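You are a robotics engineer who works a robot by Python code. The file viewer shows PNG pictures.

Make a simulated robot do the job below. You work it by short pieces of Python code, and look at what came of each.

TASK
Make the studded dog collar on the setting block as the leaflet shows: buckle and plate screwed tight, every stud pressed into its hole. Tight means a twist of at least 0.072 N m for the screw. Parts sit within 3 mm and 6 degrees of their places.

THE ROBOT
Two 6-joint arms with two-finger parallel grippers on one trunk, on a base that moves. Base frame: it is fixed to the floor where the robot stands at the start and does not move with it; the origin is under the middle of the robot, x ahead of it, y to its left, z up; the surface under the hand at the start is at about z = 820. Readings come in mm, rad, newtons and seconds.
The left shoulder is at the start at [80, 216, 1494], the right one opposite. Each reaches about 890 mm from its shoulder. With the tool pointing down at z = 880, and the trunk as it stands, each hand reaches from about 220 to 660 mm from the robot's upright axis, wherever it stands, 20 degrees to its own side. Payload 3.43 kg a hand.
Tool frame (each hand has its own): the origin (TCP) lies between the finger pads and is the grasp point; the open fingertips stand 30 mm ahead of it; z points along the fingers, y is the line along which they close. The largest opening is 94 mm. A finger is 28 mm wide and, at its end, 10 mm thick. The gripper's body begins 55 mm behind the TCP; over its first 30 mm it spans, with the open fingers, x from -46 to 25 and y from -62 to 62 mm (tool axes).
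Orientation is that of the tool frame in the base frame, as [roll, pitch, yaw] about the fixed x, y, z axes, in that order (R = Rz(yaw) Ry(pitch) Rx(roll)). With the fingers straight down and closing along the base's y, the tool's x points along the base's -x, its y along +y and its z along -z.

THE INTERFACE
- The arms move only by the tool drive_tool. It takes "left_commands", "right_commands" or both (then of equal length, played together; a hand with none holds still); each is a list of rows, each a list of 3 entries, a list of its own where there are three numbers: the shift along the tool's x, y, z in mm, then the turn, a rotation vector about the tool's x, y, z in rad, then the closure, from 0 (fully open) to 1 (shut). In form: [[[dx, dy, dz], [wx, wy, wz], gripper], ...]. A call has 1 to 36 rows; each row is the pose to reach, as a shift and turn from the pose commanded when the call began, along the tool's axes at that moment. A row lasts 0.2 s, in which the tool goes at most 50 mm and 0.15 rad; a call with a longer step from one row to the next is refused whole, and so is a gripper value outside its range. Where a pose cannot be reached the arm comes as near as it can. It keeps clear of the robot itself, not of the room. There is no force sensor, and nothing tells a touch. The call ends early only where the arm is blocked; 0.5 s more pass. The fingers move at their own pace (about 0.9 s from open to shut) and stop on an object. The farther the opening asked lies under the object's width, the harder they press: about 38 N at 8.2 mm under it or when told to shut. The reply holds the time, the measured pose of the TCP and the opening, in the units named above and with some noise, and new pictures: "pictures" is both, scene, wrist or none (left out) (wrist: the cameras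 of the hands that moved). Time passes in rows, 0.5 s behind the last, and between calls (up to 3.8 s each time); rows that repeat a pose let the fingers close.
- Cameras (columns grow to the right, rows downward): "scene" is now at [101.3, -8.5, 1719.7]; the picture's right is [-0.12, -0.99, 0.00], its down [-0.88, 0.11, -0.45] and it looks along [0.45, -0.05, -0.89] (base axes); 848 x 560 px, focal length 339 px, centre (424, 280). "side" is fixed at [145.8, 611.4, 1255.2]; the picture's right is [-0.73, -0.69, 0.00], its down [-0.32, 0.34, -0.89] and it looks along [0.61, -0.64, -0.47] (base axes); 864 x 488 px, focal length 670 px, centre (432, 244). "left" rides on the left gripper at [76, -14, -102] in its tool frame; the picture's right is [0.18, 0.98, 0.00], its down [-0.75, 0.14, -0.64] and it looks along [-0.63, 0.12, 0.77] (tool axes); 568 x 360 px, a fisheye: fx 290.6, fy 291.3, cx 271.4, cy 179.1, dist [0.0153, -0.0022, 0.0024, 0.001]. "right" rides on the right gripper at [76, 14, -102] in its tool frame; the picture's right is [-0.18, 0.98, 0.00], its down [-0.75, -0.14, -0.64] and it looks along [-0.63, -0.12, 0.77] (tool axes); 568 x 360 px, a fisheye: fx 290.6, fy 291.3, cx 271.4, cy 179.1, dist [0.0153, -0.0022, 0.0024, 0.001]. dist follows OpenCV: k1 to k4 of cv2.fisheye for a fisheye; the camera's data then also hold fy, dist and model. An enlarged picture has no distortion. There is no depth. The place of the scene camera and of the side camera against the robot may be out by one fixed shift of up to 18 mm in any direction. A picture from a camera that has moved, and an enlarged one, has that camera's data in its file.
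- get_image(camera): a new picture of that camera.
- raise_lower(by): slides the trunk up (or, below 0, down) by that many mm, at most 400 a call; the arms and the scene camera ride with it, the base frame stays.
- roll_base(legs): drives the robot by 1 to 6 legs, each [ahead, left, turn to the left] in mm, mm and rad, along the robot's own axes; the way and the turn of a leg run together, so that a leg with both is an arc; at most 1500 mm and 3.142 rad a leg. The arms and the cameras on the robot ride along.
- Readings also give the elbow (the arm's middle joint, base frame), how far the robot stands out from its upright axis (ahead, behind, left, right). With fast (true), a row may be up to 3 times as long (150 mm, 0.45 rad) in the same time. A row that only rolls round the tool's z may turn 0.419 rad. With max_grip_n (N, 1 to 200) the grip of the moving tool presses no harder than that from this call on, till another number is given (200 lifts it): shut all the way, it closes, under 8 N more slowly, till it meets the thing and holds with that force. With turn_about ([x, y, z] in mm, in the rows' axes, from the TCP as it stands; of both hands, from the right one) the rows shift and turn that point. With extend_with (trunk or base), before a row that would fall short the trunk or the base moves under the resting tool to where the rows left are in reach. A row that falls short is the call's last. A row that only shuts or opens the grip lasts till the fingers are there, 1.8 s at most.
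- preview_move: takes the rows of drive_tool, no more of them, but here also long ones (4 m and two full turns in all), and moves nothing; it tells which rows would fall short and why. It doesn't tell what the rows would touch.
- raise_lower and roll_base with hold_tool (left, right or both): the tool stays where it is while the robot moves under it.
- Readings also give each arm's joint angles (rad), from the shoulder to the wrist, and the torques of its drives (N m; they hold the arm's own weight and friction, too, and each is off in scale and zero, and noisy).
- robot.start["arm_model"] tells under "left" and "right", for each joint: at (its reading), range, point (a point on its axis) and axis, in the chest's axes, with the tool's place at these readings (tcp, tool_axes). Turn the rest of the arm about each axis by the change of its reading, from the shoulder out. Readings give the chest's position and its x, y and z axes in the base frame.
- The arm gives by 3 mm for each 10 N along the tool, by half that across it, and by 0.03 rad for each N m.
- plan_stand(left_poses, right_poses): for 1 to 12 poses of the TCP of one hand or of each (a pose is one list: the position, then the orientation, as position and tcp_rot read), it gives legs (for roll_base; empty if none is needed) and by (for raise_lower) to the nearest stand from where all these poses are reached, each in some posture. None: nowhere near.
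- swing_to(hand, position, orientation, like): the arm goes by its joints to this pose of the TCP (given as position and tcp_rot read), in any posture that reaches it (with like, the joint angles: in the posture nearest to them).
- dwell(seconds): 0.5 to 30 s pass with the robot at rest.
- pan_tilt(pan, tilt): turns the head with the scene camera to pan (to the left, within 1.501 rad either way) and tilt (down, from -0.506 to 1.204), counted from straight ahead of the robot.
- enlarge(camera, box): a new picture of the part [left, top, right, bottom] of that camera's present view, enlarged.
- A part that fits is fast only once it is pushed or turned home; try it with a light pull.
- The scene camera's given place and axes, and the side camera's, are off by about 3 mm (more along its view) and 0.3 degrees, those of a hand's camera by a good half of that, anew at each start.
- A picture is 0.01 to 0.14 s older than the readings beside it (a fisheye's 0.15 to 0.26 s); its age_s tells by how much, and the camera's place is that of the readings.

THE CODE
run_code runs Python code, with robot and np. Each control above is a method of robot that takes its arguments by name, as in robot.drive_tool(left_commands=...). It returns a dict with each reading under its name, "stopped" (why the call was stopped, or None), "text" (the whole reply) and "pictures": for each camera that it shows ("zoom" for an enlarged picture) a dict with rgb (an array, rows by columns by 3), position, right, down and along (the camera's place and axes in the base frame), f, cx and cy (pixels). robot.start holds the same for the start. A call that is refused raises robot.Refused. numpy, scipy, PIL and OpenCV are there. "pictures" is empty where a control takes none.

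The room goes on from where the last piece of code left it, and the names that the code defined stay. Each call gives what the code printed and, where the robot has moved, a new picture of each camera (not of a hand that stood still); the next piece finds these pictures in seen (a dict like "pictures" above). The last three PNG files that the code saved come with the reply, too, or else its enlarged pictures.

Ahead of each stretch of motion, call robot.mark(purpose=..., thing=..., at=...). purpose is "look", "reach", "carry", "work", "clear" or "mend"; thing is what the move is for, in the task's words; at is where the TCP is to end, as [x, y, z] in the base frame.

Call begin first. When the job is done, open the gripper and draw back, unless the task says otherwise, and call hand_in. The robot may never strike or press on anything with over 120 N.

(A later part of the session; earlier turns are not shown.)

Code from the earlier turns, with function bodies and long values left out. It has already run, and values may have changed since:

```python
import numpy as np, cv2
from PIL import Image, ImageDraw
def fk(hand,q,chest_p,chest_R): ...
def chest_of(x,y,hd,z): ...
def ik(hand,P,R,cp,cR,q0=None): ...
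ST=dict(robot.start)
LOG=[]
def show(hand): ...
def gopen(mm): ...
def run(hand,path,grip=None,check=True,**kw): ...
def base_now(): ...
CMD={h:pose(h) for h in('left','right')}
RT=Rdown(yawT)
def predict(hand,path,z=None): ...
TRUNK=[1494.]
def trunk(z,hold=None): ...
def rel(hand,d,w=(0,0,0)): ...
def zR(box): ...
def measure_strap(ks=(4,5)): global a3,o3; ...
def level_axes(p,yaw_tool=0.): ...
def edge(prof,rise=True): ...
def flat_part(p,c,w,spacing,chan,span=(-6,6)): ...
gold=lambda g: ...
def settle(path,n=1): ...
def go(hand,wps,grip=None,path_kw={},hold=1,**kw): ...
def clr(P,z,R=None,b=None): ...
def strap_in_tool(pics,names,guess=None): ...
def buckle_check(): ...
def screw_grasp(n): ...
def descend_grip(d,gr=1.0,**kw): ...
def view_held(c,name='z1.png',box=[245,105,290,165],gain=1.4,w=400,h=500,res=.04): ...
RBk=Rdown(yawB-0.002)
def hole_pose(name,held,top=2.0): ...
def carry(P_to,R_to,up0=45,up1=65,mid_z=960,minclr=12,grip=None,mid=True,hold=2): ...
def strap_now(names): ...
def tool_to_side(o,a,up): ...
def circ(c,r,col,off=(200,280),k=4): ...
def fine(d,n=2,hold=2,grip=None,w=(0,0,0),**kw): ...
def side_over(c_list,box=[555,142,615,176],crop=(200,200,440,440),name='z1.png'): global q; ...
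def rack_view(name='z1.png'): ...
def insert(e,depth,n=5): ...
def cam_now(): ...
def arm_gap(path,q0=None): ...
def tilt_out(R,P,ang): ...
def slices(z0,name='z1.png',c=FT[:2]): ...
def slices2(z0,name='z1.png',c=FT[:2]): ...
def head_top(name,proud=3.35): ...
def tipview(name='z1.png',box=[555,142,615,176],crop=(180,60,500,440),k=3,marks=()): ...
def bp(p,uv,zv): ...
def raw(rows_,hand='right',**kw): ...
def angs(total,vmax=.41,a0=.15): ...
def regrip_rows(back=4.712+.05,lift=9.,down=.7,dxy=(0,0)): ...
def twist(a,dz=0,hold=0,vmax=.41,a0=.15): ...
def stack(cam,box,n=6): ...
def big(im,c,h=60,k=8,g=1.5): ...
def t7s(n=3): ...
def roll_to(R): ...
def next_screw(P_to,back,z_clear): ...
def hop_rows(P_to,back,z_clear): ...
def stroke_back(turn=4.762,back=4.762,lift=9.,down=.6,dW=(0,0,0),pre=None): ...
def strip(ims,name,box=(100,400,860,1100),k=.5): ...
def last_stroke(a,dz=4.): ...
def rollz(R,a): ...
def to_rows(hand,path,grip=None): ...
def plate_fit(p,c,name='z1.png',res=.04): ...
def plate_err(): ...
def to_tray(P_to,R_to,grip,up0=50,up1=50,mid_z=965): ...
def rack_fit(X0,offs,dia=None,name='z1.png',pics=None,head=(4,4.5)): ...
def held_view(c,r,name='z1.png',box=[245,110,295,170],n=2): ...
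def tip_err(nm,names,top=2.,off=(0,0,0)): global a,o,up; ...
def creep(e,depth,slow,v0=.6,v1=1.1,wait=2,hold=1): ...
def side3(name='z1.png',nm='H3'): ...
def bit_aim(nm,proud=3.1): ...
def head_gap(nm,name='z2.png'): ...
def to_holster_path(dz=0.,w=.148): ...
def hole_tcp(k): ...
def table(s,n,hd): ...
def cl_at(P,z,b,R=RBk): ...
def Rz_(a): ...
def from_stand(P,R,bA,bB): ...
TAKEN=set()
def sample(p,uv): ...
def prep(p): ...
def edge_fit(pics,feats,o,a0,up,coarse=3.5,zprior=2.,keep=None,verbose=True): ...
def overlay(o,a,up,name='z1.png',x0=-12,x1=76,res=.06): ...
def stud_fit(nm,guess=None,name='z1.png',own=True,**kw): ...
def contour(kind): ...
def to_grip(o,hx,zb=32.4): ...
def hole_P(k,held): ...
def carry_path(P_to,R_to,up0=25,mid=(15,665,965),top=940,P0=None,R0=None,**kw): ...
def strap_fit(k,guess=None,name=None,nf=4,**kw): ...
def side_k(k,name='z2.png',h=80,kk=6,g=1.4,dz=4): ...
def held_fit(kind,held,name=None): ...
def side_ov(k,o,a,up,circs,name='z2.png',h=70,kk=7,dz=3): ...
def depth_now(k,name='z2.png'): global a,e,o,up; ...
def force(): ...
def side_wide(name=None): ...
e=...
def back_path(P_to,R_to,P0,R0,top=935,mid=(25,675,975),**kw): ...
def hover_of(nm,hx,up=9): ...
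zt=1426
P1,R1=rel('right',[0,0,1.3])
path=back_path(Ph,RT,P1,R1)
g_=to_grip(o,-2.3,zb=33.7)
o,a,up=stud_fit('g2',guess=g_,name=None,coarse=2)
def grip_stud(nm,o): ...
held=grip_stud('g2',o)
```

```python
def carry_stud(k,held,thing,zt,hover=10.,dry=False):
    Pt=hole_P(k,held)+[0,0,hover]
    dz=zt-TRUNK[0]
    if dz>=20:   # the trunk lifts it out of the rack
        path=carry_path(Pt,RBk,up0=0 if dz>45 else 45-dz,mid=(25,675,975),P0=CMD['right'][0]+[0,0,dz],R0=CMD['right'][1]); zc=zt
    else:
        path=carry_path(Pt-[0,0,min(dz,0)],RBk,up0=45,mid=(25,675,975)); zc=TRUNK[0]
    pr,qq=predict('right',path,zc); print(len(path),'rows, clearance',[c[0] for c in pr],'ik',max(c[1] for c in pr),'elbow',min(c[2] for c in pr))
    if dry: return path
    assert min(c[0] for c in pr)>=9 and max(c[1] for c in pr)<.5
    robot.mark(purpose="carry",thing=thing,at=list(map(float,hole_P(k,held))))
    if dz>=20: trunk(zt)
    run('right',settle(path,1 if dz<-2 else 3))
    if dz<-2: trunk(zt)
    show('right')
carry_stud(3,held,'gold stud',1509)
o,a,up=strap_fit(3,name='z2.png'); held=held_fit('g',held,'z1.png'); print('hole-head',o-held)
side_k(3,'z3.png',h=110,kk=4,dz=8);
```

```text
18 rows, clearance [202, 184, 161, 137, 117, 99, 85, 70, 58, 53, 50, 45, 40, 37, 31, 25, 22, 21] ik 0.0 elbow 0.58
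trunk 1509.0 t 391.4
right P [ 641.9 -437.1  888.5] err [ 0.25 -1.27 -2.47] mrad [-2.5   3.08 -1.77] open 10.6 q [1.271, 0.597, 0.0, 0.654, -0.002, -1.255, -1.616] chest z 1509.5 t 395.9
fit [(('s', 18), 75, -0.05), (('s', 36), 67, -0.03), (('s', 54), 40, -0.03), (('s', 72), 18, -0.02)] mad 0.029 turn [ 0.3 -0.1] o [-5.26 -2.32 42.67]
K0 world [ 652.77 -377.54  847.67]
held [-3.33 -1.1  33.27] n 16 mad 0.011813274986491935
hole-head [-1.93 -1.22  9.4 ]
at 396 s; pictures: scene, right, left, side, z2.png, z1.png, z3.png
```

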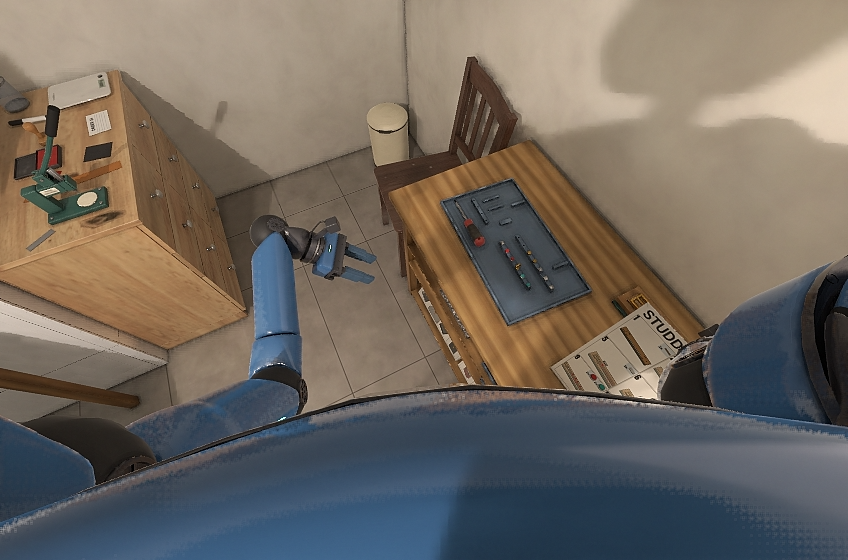

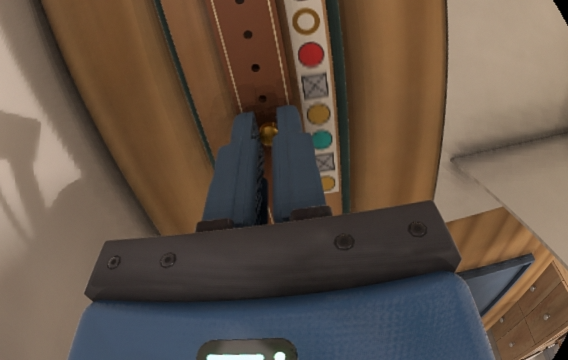

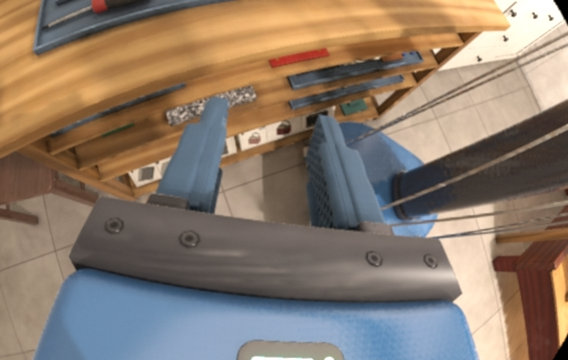

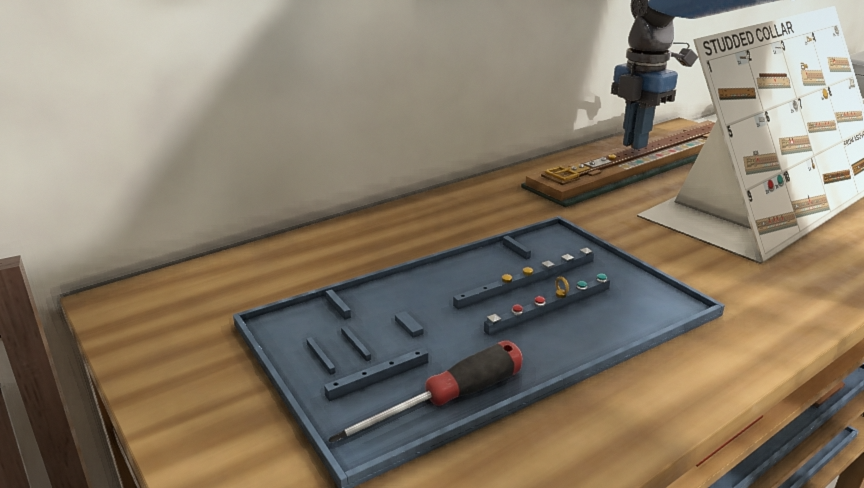

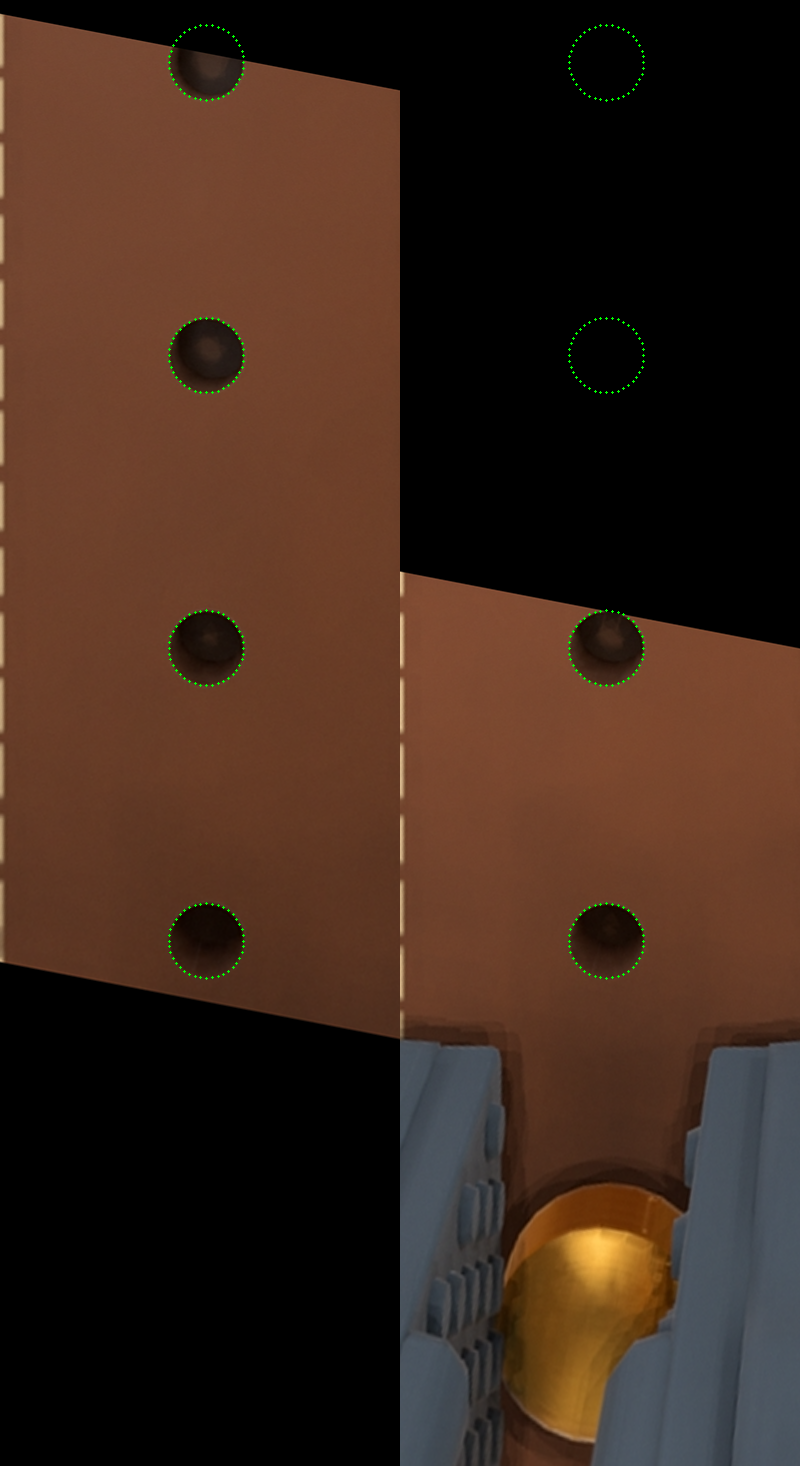

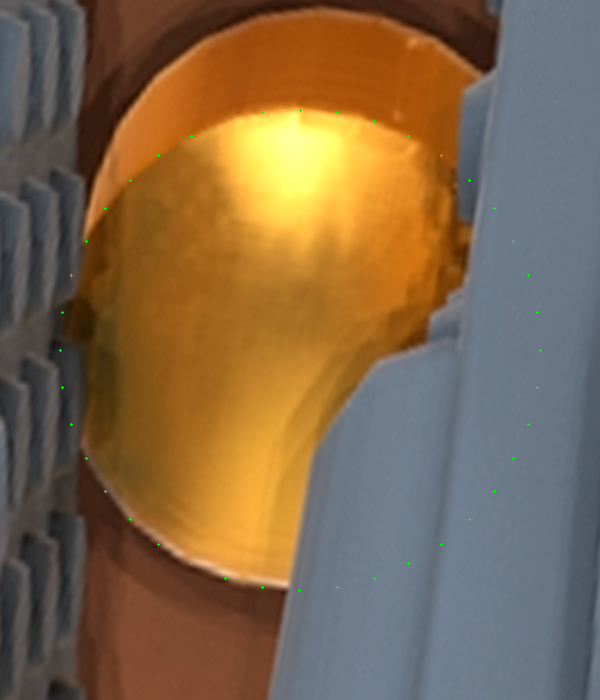

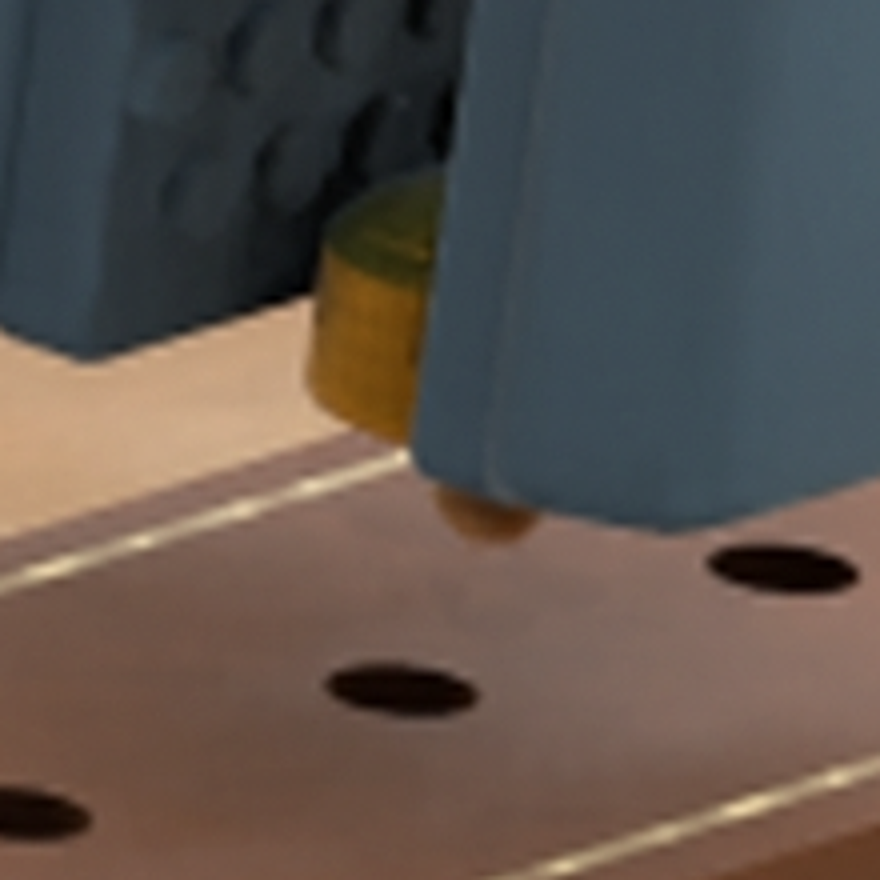

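```python
BIAS=np.array([.2,.15,0])
def over_hole(k,gap=5.4):
    global o,a,up,e
    e=o-held-BIAS; d=np.array([e[0],e[1],e[2]-gap]); fine(d,n=2,hold=2)
    o,a,up=strap_fit(k,guess=o-d,coarse=2,verbose=False); e=o-held-BIAS; print('hole-head',e)
    side_k(k,'z3.png',h=90,kk=5,dz=4)
over_hole(3)
```

```text
right P [ 643.9 -434.4  886.8] err [ 0.52 -0.43 -0.16] mrad [-2.5   3.08 -1.77] open 10.6 q [1.265, 0.627, 0.0, 0.588, -0.002, -1.218, -1.611] chest z 1509.5 t 396.7
[0.6, 16.91, 1.74, 7.55, -0.06, -0.19, -0.09]
K0 world [ 652.55 -378.79  847.13]
hole-head [0.81 2.29 5.89]
at 397 s; pictures: scene, right, side, z3.png
```

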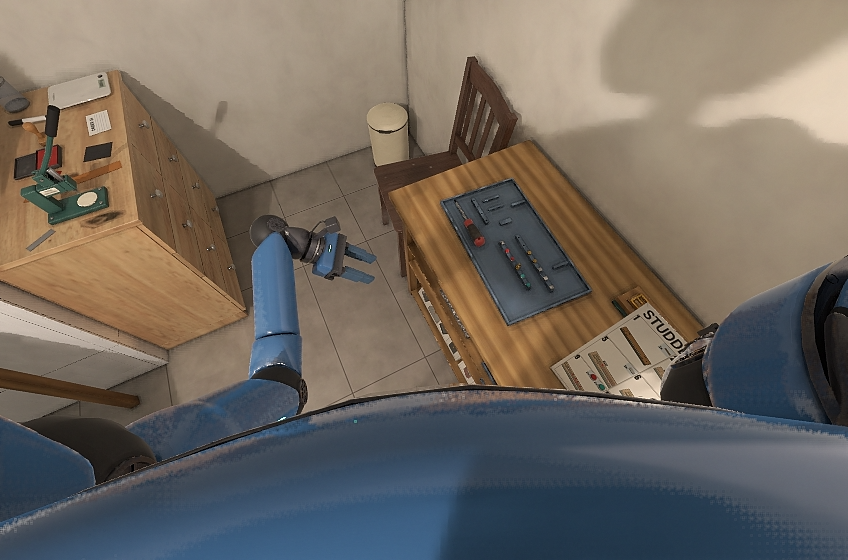

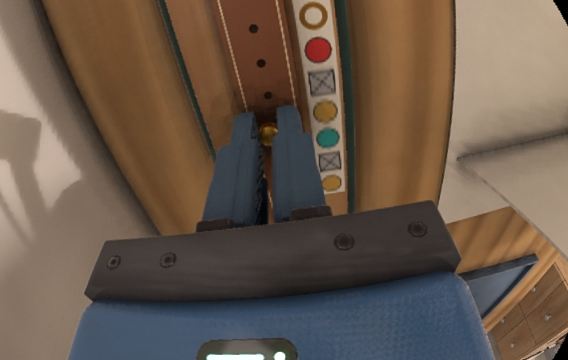

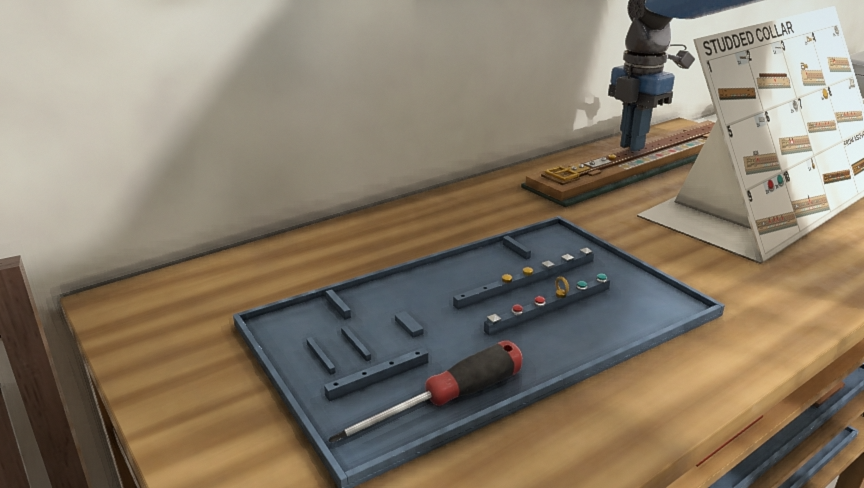

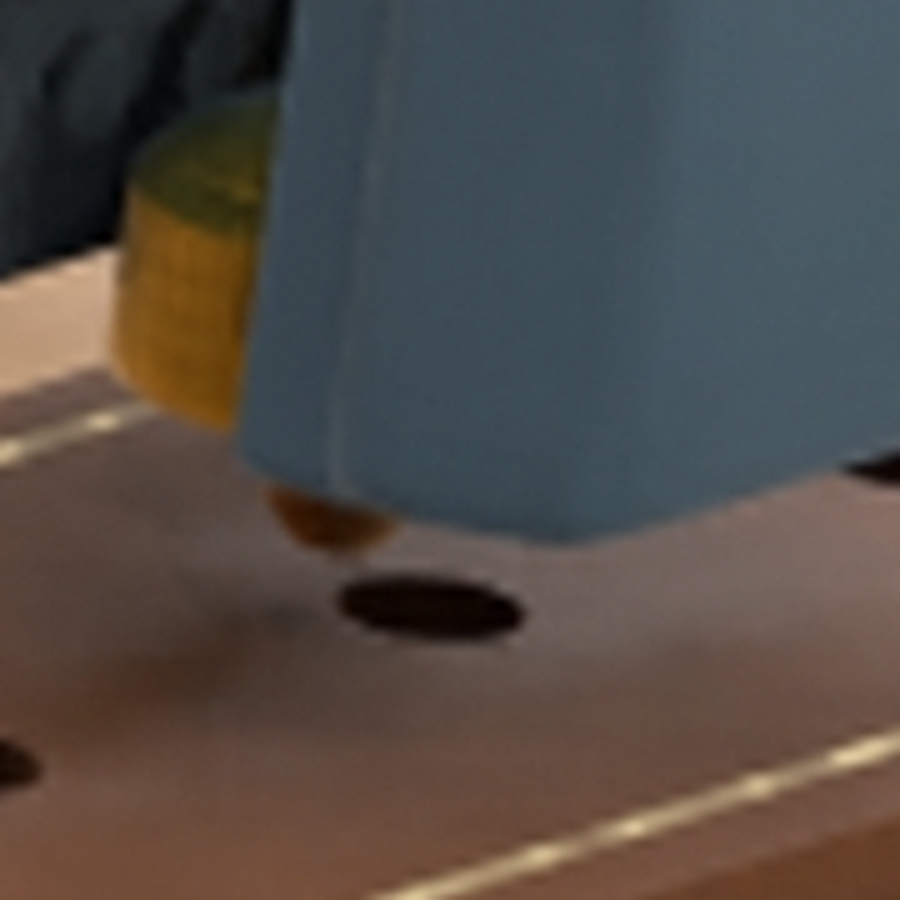

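```python
for l in LOG[-9:]:
    print(l['time'],l['chest position'],l['chest axes'][2],l['robot x, y, heading'],l['right_position'],l['left_position'],l['right_joint angles'])
for i in range(3):
    r=robot.get_image(camera='right'); print(r.keys() if i==0 else '',r.get('time'),r['pictures']['right'].get('age_s'),r['pictures']['right']['position'])
o,a,up=strap_fit(3,guess=o,coarse=2,verbose=False); e=o-held-BIAS; print('hole-head',e)
```

```text
381.8 [-97.0, -282.4, 1508.0] [0.0003, -0.0003, 1.0] [-96.2, -282.0, 1.042] [651.2, -386.5, 880.1] [67.2, 195.8, 1047.6] [1.173, 0.641, 0.0, 0.543, -0.002, -1.19, -1.518]
382.7 [-97.4, -280.1, 1509.3] [0.0003, 0.0001, 1.0] [-96.2, -282.0, 1.044] [651.4, -387.5, 880.0] [67.0, 196.3, 1047.2] [1.173, 0.644, 0.0, 0.532, -0.002, -1.182, -1.52]
386.7 [-97.4, -280.1, 1509.3] [0.0003, 0.0002, 1.0] [-96.3, -282.0, 1.042] [555.0, 72.5, 959.8] [67.0, 196.3, 1047.1] [0.298, 0.757, 0.0, 0.595, -0.003, -1.349, -0.567]
388.3 [-97.0, -281.5, 1426.2] [0.0001, 0.0002, 1.0] [-96.2, -282.0, 1.042] [553.4, 73.3, 877.3] [67.7, 196.4, 963.5] [0.298, 0.763, 0.0, 0.583, -0.003, -1.342, -0.569]
389.1 [-97.1, -281.7, 1426.2] [0.0001, 0.0001, 1.0] [-96.3, -282.0, 1.042] [550.8, 75.1, 870.8] [67.7, 196.2, 963.2] [0.29, 0.775, 0.0, 0.538, -0.003, -1.311, -0.56]
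389.9 [-97.0, -281.5, 1426.2] [0.0002, 0.0002, 1.0] [-96.3, -282.0, 1.042] [551.2, 75.6, 870.5] [67.7, 196.3, 963.0] [0.29, 0.78, 0.0, 0.529, -0.003, -1.306, -0.56]
391.4 [-97.5, -282.0, 1509.5] [0.0002, 0.0002, 1.0] [-96.3, -282.0, 1.042] [550.7, 75.5, 954.3] [66.9, 196.6, 1047.5] [0.29, 0.773, 0.0, 0.543, -0.003, -1.312, -0.56]
395.9 [-97.4, -282.1, 1509.5] [0.0002, 0.0002, 1.0] [-96.3, -282.0, 1.042] [641.9, -437.1, 888.5] [67.0, 196.6, 1048.0] [1.271, 0.597, 0.0, 0.654, -0.002, -1.255, -1.616]
396.7 [-97.5, -282.1, 1509.5] [0.0002, 0.0001, 1.0] [-96.2, -282.0, 1.042] [643.9, -434.4, 886.8] [67.0, 196.5, 1048.0] [1.265, 0.627, 0.0, 0.588, -0.002, -1.218, -1.611]
dict_keys(['stopped', 'text', 'taken', 'pictures']) None 0.221 [ 617.  -506.5  988.5]
 None 0.221 [ 617.  -506.5  988.5]
 None 0.221 [ 617.  -506.5  988.5]
K0 world [ 652.55 -378.79  847.12]
hole-head [0.81 2.29 5.9 ]
at 397 s; pictures: 1122_zoom.png, 1123_zoom.png
```

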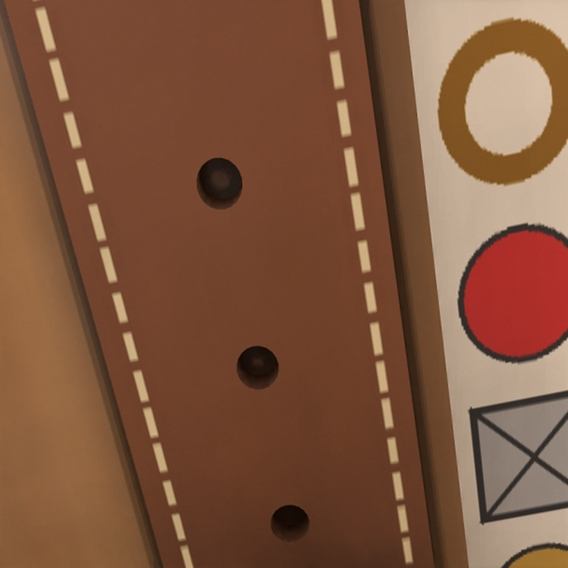

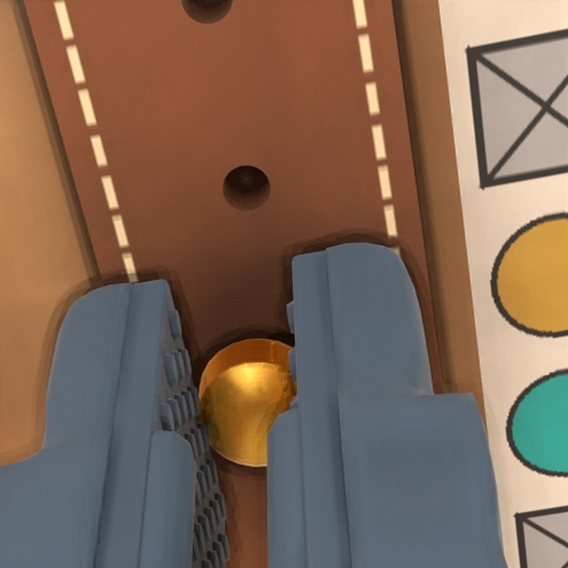

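```python
cp,cR=chest_of(*base_now(),1509)
def tipfk(q): 
    T,R,_,_=fk('right',np.array(q),cp,cR); return T+R@[0,0,33.]
for i,j,Rr in((-2,-1,RBk),(-6,-5,RT),(-5,-4,RT)):
    print(LOG[i]['time'],Rr.T@(tipfk(LOG[j]['right_joint angles'])-tipfk(LOG[i]['right_joint angles'])), Rr.T@(np.array(LOG[j]['right_position'])-LOG[i]['right_position']))
print('camera: ',np.array([-2.13,-1.37,4])-[.81,2.29,.49], np.array([-4.77,2.84,39.32])-[-3.93,-1.47,33.57], np.array([-3.93,-1.47,33.57])-[-3.26,-1,33.27])
print('command:',[-2.13,-1.37,4],[-2.47,3.88,5.62],[0,0,0])
```

```text
395.9 [-2.98 -3.61  3.19] [-3.01 -1.5   1.7 ]
388.3 [-1.37  4.63  6.54] [-1.09  2.97  6.5 ]
389.1 [-0.79 -0.5  -0.21] [-0.58 -0.26  0.3 ]
camera:  [-2.94 -3.66  3.51] [-0.84  4.31  5.75] [-0.67 -0.47  0.3 ]
command: [-2.13, -1.37, 4] [-2.47, 3.88, 5.62] [0, 0, 0]
at 397 s; pictures: none, as the robot has not moved
```

```python
np.set_printoptions(precision=2,suppress=True,linewidth=200)
# commanded places = measured - printed error
E={379.4:[.39,-.47,-.26],380.5:[.66,-2.74,8.54],381.8:[.29,-1.17,-1.66],382.7:[.49,-2.17,-.46],388.3:[1.22,-1.79,-2.],389.1:[1.76,-3.36,-2.88],389.9:[2.16,-2.86,-3.18],395.9:[.25,-1.27,-2.47],396.7:[.52,-.43,-.16]}
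prev=None
for l in LOG[-12:]:
    if l['time'] in E:
        C=np.array(l['right_position'])-E[l['time']]; Rr=RT if C[1]>-200 else RBk; zt_=1426 if C[1]>-200 else 1509
        cp,cR=chest_of(*base_now(),zt_); q=np.array(l['right_joint angles']); qd,e_=ik('right',C,Rr,cp,cR,q)
        T,R_,_,_=fk('right',q,cp,cR)
        print(l['time'],'q-qd mrad',((q-qd)*1000).round(1),'dqd',None if prev is None else ((qd-prev)*1000).round(0),'tip err tool',Rr.T@(T+R_@[0,0,33]-C-Rr@[0,0,33]),l['right_joint torques']); prev=qd
```

```text
379.4 q-qd mrad [11.8  6.7  0.  -5.6 -1.9 -4.  -4.6] dqd None tip err tool [ 6.56 -1.62 -1.96] [0.4, 17.39, 1.64, 6.97, -0.08, -0.14, -0.08]
380.5 q-qd mrad [ 11.9  15.6   0.   -1.    2.1 -19.4  -8.7] dqd [  -0.   52.    0. -141.    0.   88.    0.] tip err tool [ 5.55 -5.66 -7.93] [-0.32, 9.65, 1.52, 3.43, 0.09, 1.36, 0.01]
381.8 q-qd mrad [  9.8  13.8   0.  -25.2  -1.9   5.6  -2.5] dqd [   0.  -59.    0.  160.   -0. -101.   -0.] tip err tool [ 5.54 -0.86 -0.16] [-0.65, 18.46, 1.56, 8.04, 0.33, 0.18, 0.04]
382.7 q-qd mrad [  9.8  11.7   0.  -22.1  -1.9   4.6  -4.6] dqd [  0.   5.   0. -14.   0.   9.   0.] tip err tool [ 5.56 -0.42  0.03] [0.41, 16.95, 1.67, 7.38, -0.08, -0.14, -0.04]
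388.3 q-qd mrad [10.9 -3.6  0.   3.3 -3.1  4.6 -6.5] dqd [-876.  134.    0.   26.    0. -160.  953.] tip err tool [ 3.65 -5.98  1.1 ] [0.35, 19.74, 1.52, 7.39, -0.08, -0.07, -0.07]
389.1 q-qd mrad [10.8 -8.3  0.   9.3 -3.1  1.3 -5.5] dqd [ -8.  17.   0. -51.   0.  34.   8.] tip err tool [ 4.76 -5.24  2.02] [0.34, 19.6, 1.66, 7.46, -0.04, -0.1, -0.04]
389.9 q-qd mrad [10.8 -3.3  0.   0.3 -3.1  6.3 -5.5] dqd [-0.  0.  0. -0. -0.  0.  0.] tip err tool [ 3.97 -5.74  1.8 ] [0.34, 18.98, 1.61, 7.54, -0.06, -0.18, -0.06]
395.9 q-qd mrad [ 9.9  2.6  0.  -6.6 -1.9  0.1 -2.6] dqd [  982.  -189.     0.   132.    -0.    57. -1059.] tip err tool [5.55 1.   0.55] [0.34, 16.85, 1.73, 7.63, -0.1, -0.22, -0.04]
396.7 q-qd mrad [  8.   13.    0.  -23.1  -1.9   7.2  -1.8] dqd [ -4.  20.   0. -50.   0.  30.   4.] tip err tool [ 4.71 -1.24 -0.28] [0.6, 16.91, 1.74, 7.55, -0.06, -0.19, -0.09]
at 397 s; pictures: none, as the robot has not moved
```

```python
TE={'B':[np.array(v) for v in([6.56,-1.62,-1.96],[5.54,-.86,-.16],[5.56,-.42,.03],[5.55,1.,.55],[4.71,-1.24,-.28])],'T':[np.array(v) for v in([3.65,-5.98,1.1],[4.76,-5.24,2.02],[3.97,-5.74,1.8])]}
def tip_off(zone=None):
    cp,cR=chest_of(*B2,TRUNK[0]); T,R_,_,_=fk('right',np.array(ST['right_joint angles']),cp,cR); C,Rr=CMD['right']
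    v=Rr.T@(T+R_@[0,0,33]-C-Rr@[0,0,33])
    if zone: TE[zone].append(v)
    return v
B2=base_now().copy(); print(B2)
def drift(zone,n=8): 
    d=np.mean(TE[zone][-n:],0)-tip_off(); print('expected drift',d); return d
def put_in(k,extra=.6,sh=.75):
    global o,a,up,e
    d=e-sh*drift('B'); print('aim',d); creep(d,d[2]+extra,slow=e[2]-2.5,v0=.8,v1=1.3,wait=2,hold=1); print('off',tip_off())
    o,a,up=strap_fit(k,guess=held+[0,0,1],coarse=2,zprior=4,verbose=False); e=o-held-BIAS; print('hole-head',e,'force',force())
    side_k(k,'z3.png',h=90,kk=5,dz=4)
put_in(3)
```

```text
[ -96.2  -282.      1.04]
expected drift [ 0.88  0.61 -0.09]
aim [0.15 1.83 5.97]
right P [ 641.9 -435.2  881.5] err [ 0.35 -1.4   1.11] mrad [ 0.98  5.51 -0.76] open 10.6 q [1.267, 0.651, 0.0, 0.52, 0.0, -1.176, -1.613] chest z 1509.2 t 399.0
[0.72, 17.42, 1.5, 6.86, -0.22, 0.73, -0.07] [-98.8, -280.6, 1509.2]
off [ 5.13 -2.35 -0.36]
K0 world [ 652.44 -379.54  846.95]
hole-head [-0.07 -0.13  0.41] force 1.2830188679245278
at 399 s; pictures: scene, right, side, z3.png
```

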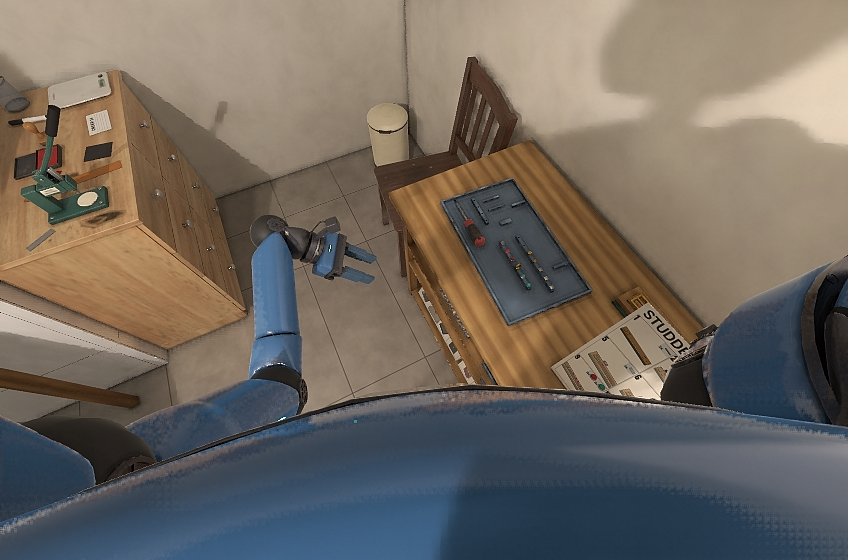

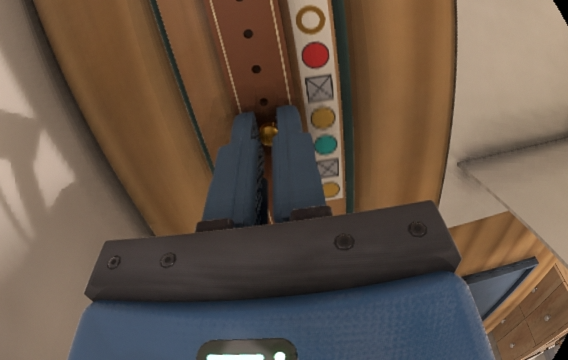

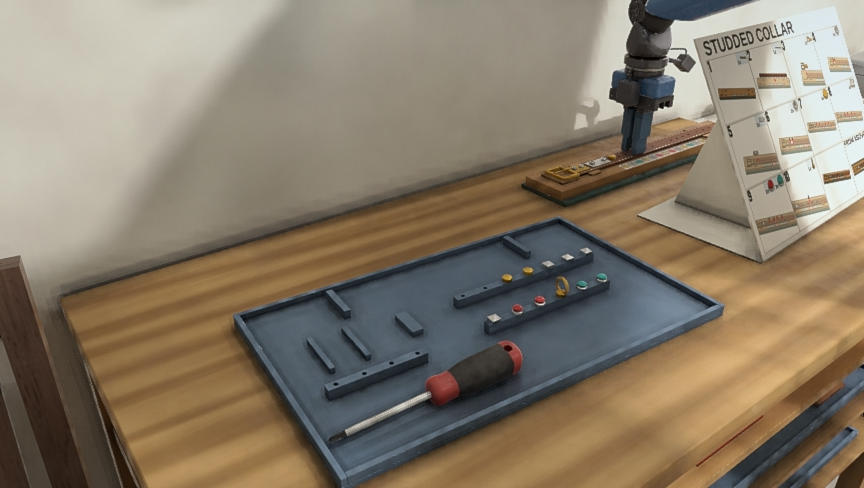

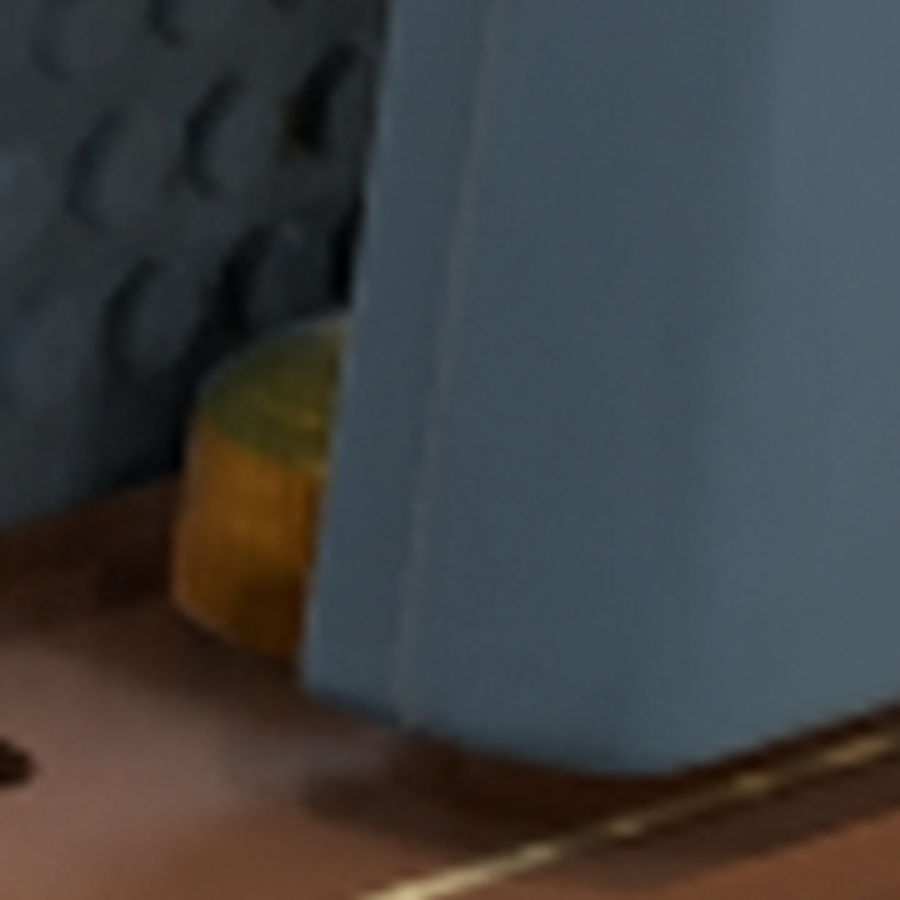

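```python
def press(k,thing,over=10.5,pull=1.8,ky=-.05):
    global o,a,up,e,REST
    P,R=CMD['right']; off=tip_off()-np.mean(TE['B'][-8:],0); print('preload',off)
    c=np.array([.7*off[0],.7*off[1],e[2]+.7*off[2]]) # the commanded place at which the head just lies on the strap
    REST=(P+R@c,R)
    robot.mark(purpose="work",thing=thing,at=list(map(float,REST[0])))
    path=[(REST[0]+R@[0,ky*z,z],R) for z in(over*.3,over*.62,over*.88,over)]
    run('right',path); show('right'); print('press force',force(),ST['right_joint torques'])
    o,a,up=strap_fit(k,guess=held+[0,0,0],coarse=1.5,zprior=4,verbose=False); print('pressed: strap z',o)
    i1=side_k(k,None,h=90,kk=4,dz=4)
    path=[(REST[0]+R@[0,ky*max(z,0),z],R) for z in(over*.6,over*.2,-pull*.6,-pull)]
    run('right',settle(path,1)); show('right'); print('pull',ST['right_joint torques'],'off',tip_off())
    o,a,up=strap_fit(k,guess=held+[0,0,0],coarse=1.5,zprior=4,verbose=False); print('pulled: strap z',o)
    i2=side_k(k,None,h=90,kk=4,dz=4); Image.fromarray(np.hstack([i1,i2])).save('z3.png')
press(3,'gold stud')
```

```text
preload [-0.45 -1.72 -0.  ]
right P [ 642.4 -435.7  878.9] err [-0.91 -1.91  9.42] mrad [ 0.98  5.51 -0.76] open 10.6 q [1.269, 0.778, 0.0, 0.246, 0.0, -1.035, -1.616] chest z 1507.7 t 400.0
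press force 10.547169811320757 [0.7, 12.51, 1.64, 5.53, -0.56, 3.38, 0.01]
K0 world [ 652.91 -380.49  847.66]
pressed: strap z [-3.29 -0.99 31.85]
right P [ 643.6 -436.5  879.8] err [ 0.81 -2.81 -1.98] mrad [-1.34  3.89 -0.77] open 10.6 q [1.267, 0.649, 0.0, 0.522, -0.002, -1.173, -1.613] chest z 1509.0 t 401.1
pull [0.22, 19.27, 1.61, 8.04, -0.22, 0.45, 0.0] off [ 5.89 -1.3   1.53]
K0 world [ 652.4  -379.59  848.78]
pulled: strap z [-3.65 -0.08 31.92]
at 401 s; pictures: scene, side, z3.png
```

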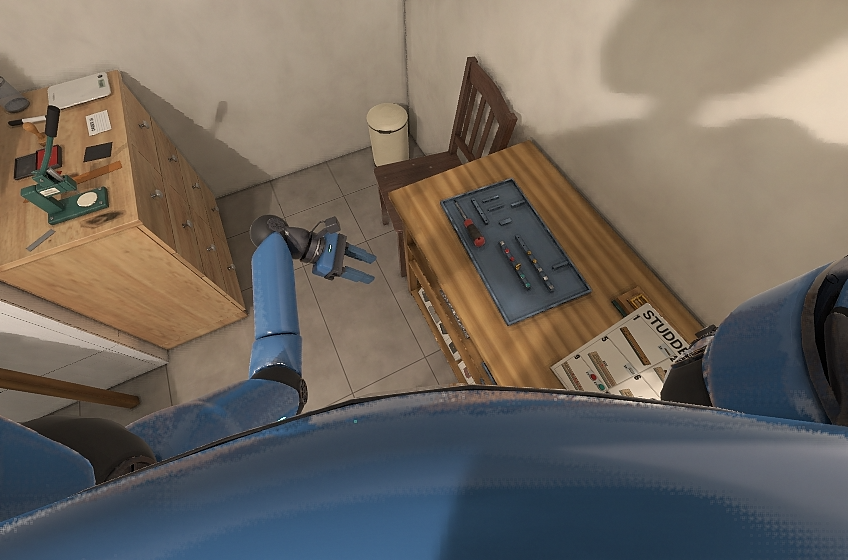

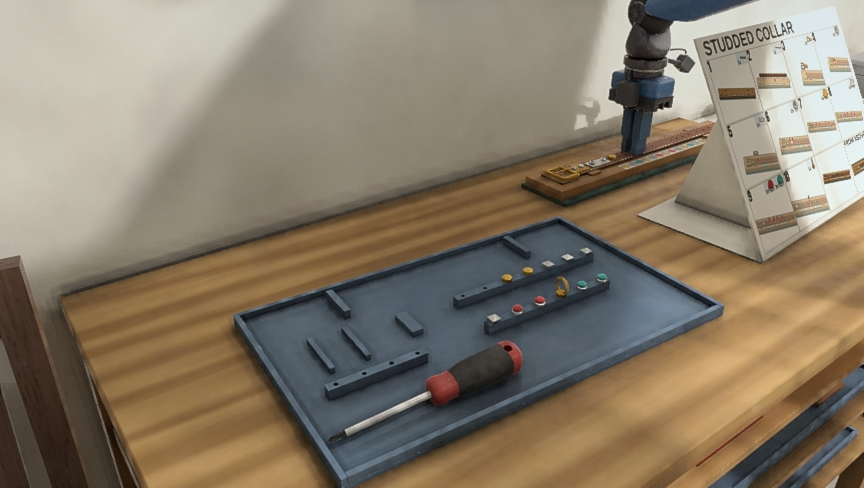

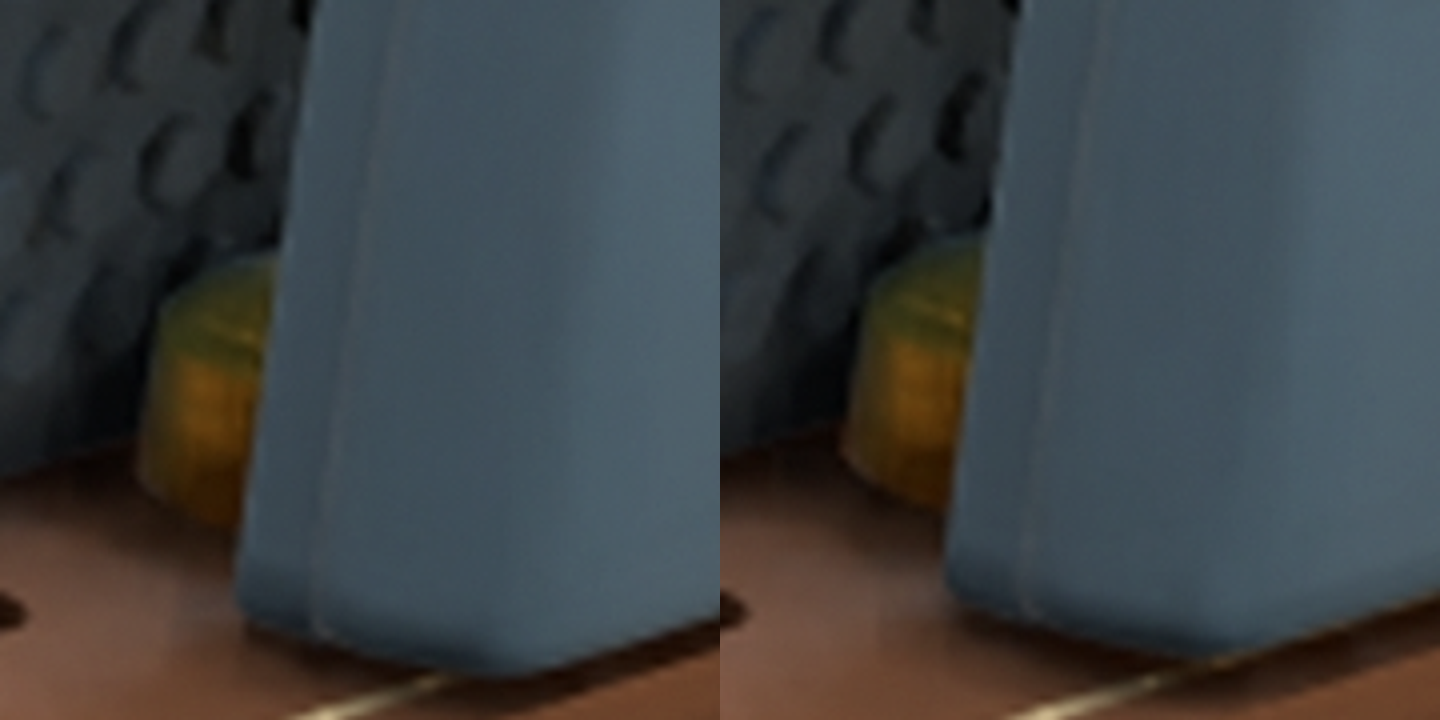

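```python
h2=held_fit('g',[held[0],held[1],31.9],'z1.png')
o,a,up=strap_fit(3,guess=o,coarse=1.5,zprior=4,name=None)
p=zR([215,60,335,180]); Image.fromarray(p['rgb']).save('z2.png')
side_wide('z3.png'); print(LOG[-2]['chest position'],LOG[-1]['chest position'])
```

```text
held [-3.66 -1.18 31.9 ] n 16 mad 0.01910350513331452
fit [(('s', 18), 55, -0.03), (('s', 36), 80, -0.03), (('s', 54), 40, -0.03), (('s', 72), 11, -0.03)] mad 0.026 turn [-0.5 -0. ] o [-3.66 -0.08 31.94]
K0 world [ 652.4  -379.59  848.76]
[-104.9, -279.0, 1507.7] [-96.1, -280.7, 1509.0]
at 401 s; pictures: z1.png, z2.png, z3.png
```

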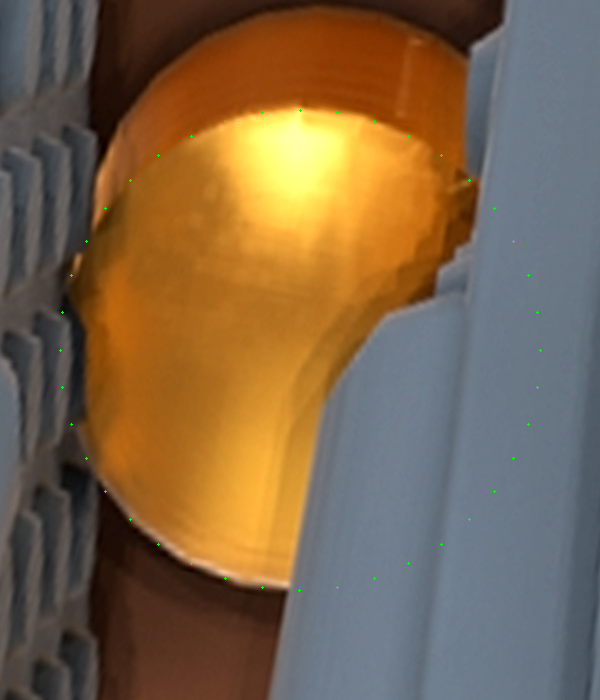

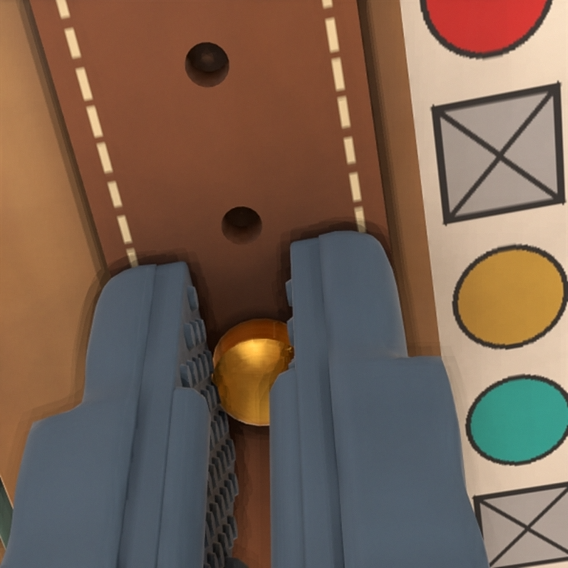

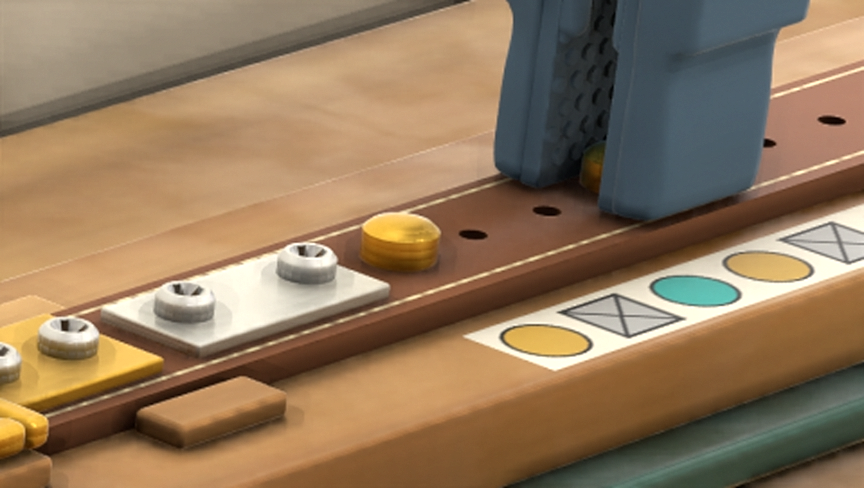

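```python
fine([.2,1.2,-1.2],n=2,hold=2); print('off',tip_off(),ST['chest position'])
o,a,up=strap_fit(3,guess=o,coarse=1.5,zprior=4,name=None)
h2=held_fit('g',[h2[0],h2[1],31.9],None)
side_k(3,'z2.png',h=90,kk=4,dz=4); side_wide('z3.png');
```

```text
right P [ 642.6 -435.9  882.2] err [ 1.02 -2.22 -0.78] mrad [-1.51  2.9  -1.77] open 10.6 q [1.269, 0.641, 0.0, 0.543, -0.002, -1.185, -1.614] chest z 1509.2 t 402.0
[0.92, 18.08, 1.72, 8.15, -0.36, 0.21, -0.06]
off [ 6.75 -2.58  1.08] [-96.5, -280.4, 1509.2]
fit [(('s', 18), 60, -0.04), (('s', 36), 74, -0.05), (('s', 54), 40, -0.03), (('s', 72), 12, -0.03)] mad 0.027 turn [-1.1 -0.1] o [-3.86 -0.43 34.43]
K0 world [ 652.76 -380.27  847.97]
held [-3.65 -1.2  31.9 ] n 16 mad 0.04003695082823027
at 402 s; pictures: scene, side, z2.png, z3.png
```

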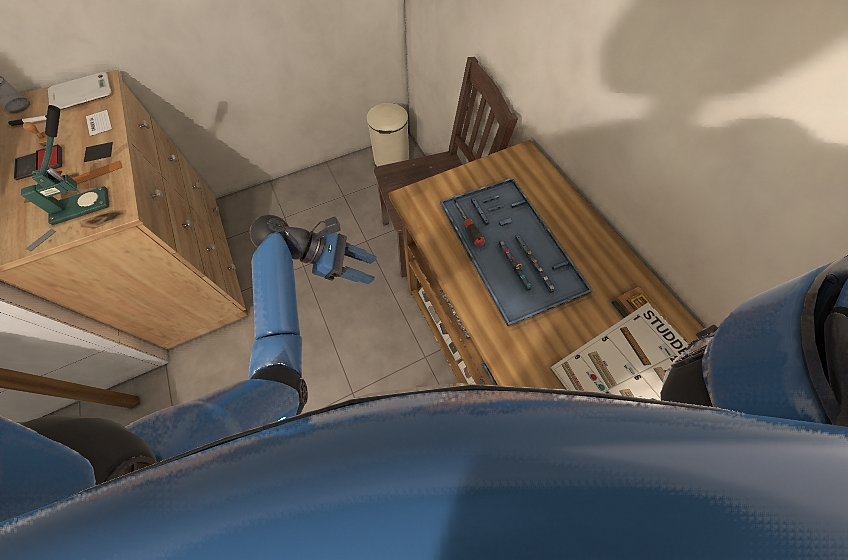

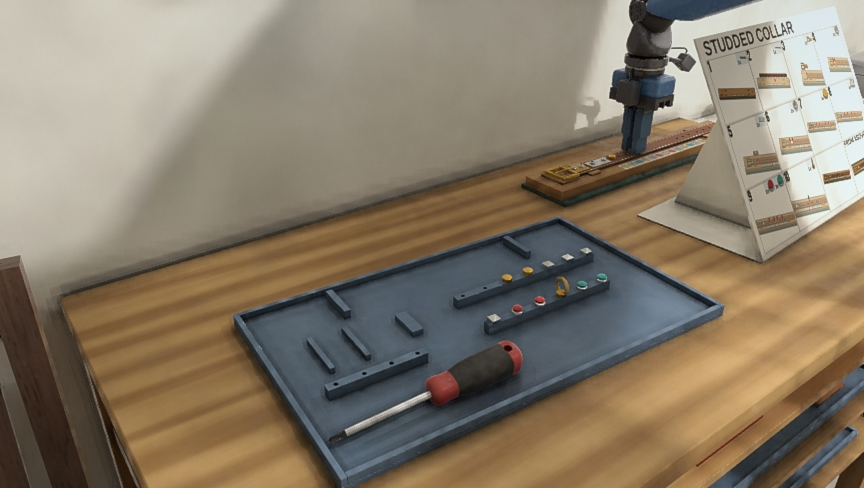

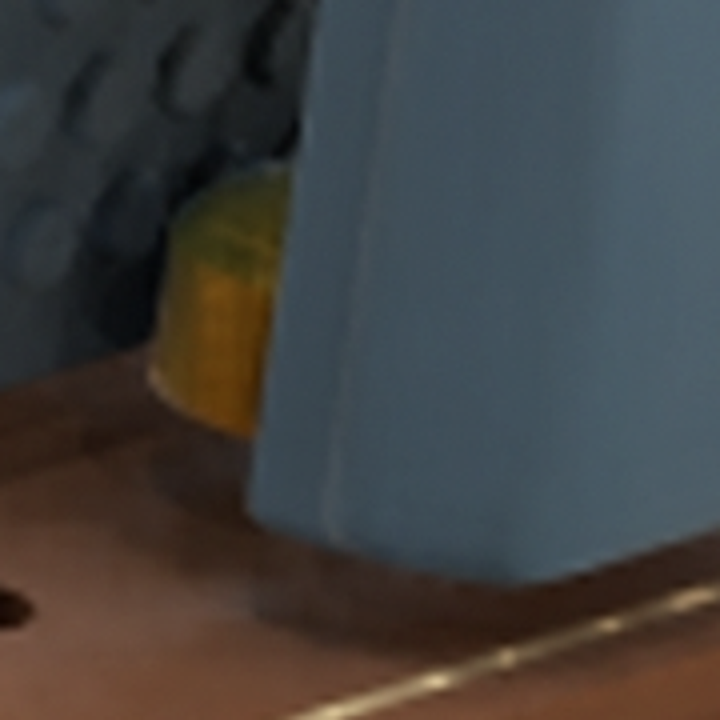

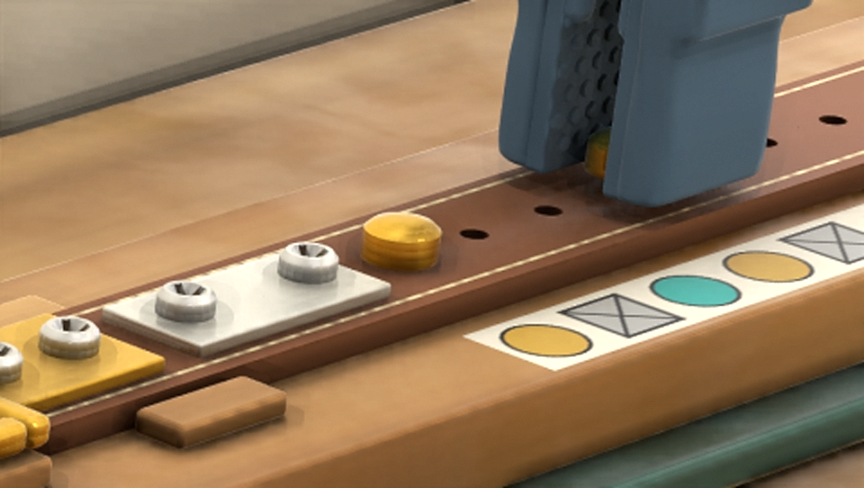

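```python
TIP=31.8
def to_top(o,top,seat=0.,hx=-2.3,dy=2.5,gap=1.8,op=15.5):
    """let go of the seated stud and bring the shut fingertips just above it"""
    z=o[2]-TIP-top-gap; x=o[0]-hx; y=o[1]+1.04
    path=[];g=[]
    if seat: path+=[rel('right',[0,0,seat])]; g+=[1.]
    path+=[rel('right',[0,0,seat])]; g+=[gopen(op)]
    path+=[rel('right',[x*.5,y*.5,seat+(z-seat)*.6]),rel('right',[x,y,z]),rel('right',[x,y+dy*.7,z]),rel('right',[x,y+dy,z]),rel('right',[x,y+dy,z])]; g+=[gopen(op)]*3+[1.,1.]
    run('right',path,g); show('right'); return o-np.array([x,y+dy,z])
robot.mark(purpose="mend",thing="gold stud",at=list(map(float,CMD['right'][0]+[0,0,6])))
g_=to_top(o,6.5,seat=1.8)
o,a,up=strap_fit(3,guess=g_,coarse=2.5,zprior=4,verbose=False); print(o,tip_off('B'))
side_k(3,'z2.png',h=110,kk=4,dz=5); side_wide('z3.png');
```

```text
right P [ 640.5 -433.9  887.1] err [ 1.71 -2.3  -1.55] mrad [-1.51  2.9  -1.77] open 0.0 q [1.264, 0.597, 0.0, 0.646, -0.002, -1.244, -1.609] chest z 1509.2 t 404.8
K0 world [ 653.32 -379.84  847.41]
[-1.47 -3.3  40.64] [ 5.54 -2.37  0.54]
at 405 s; pictures: scene, right, side, z2.png, z3.png
```

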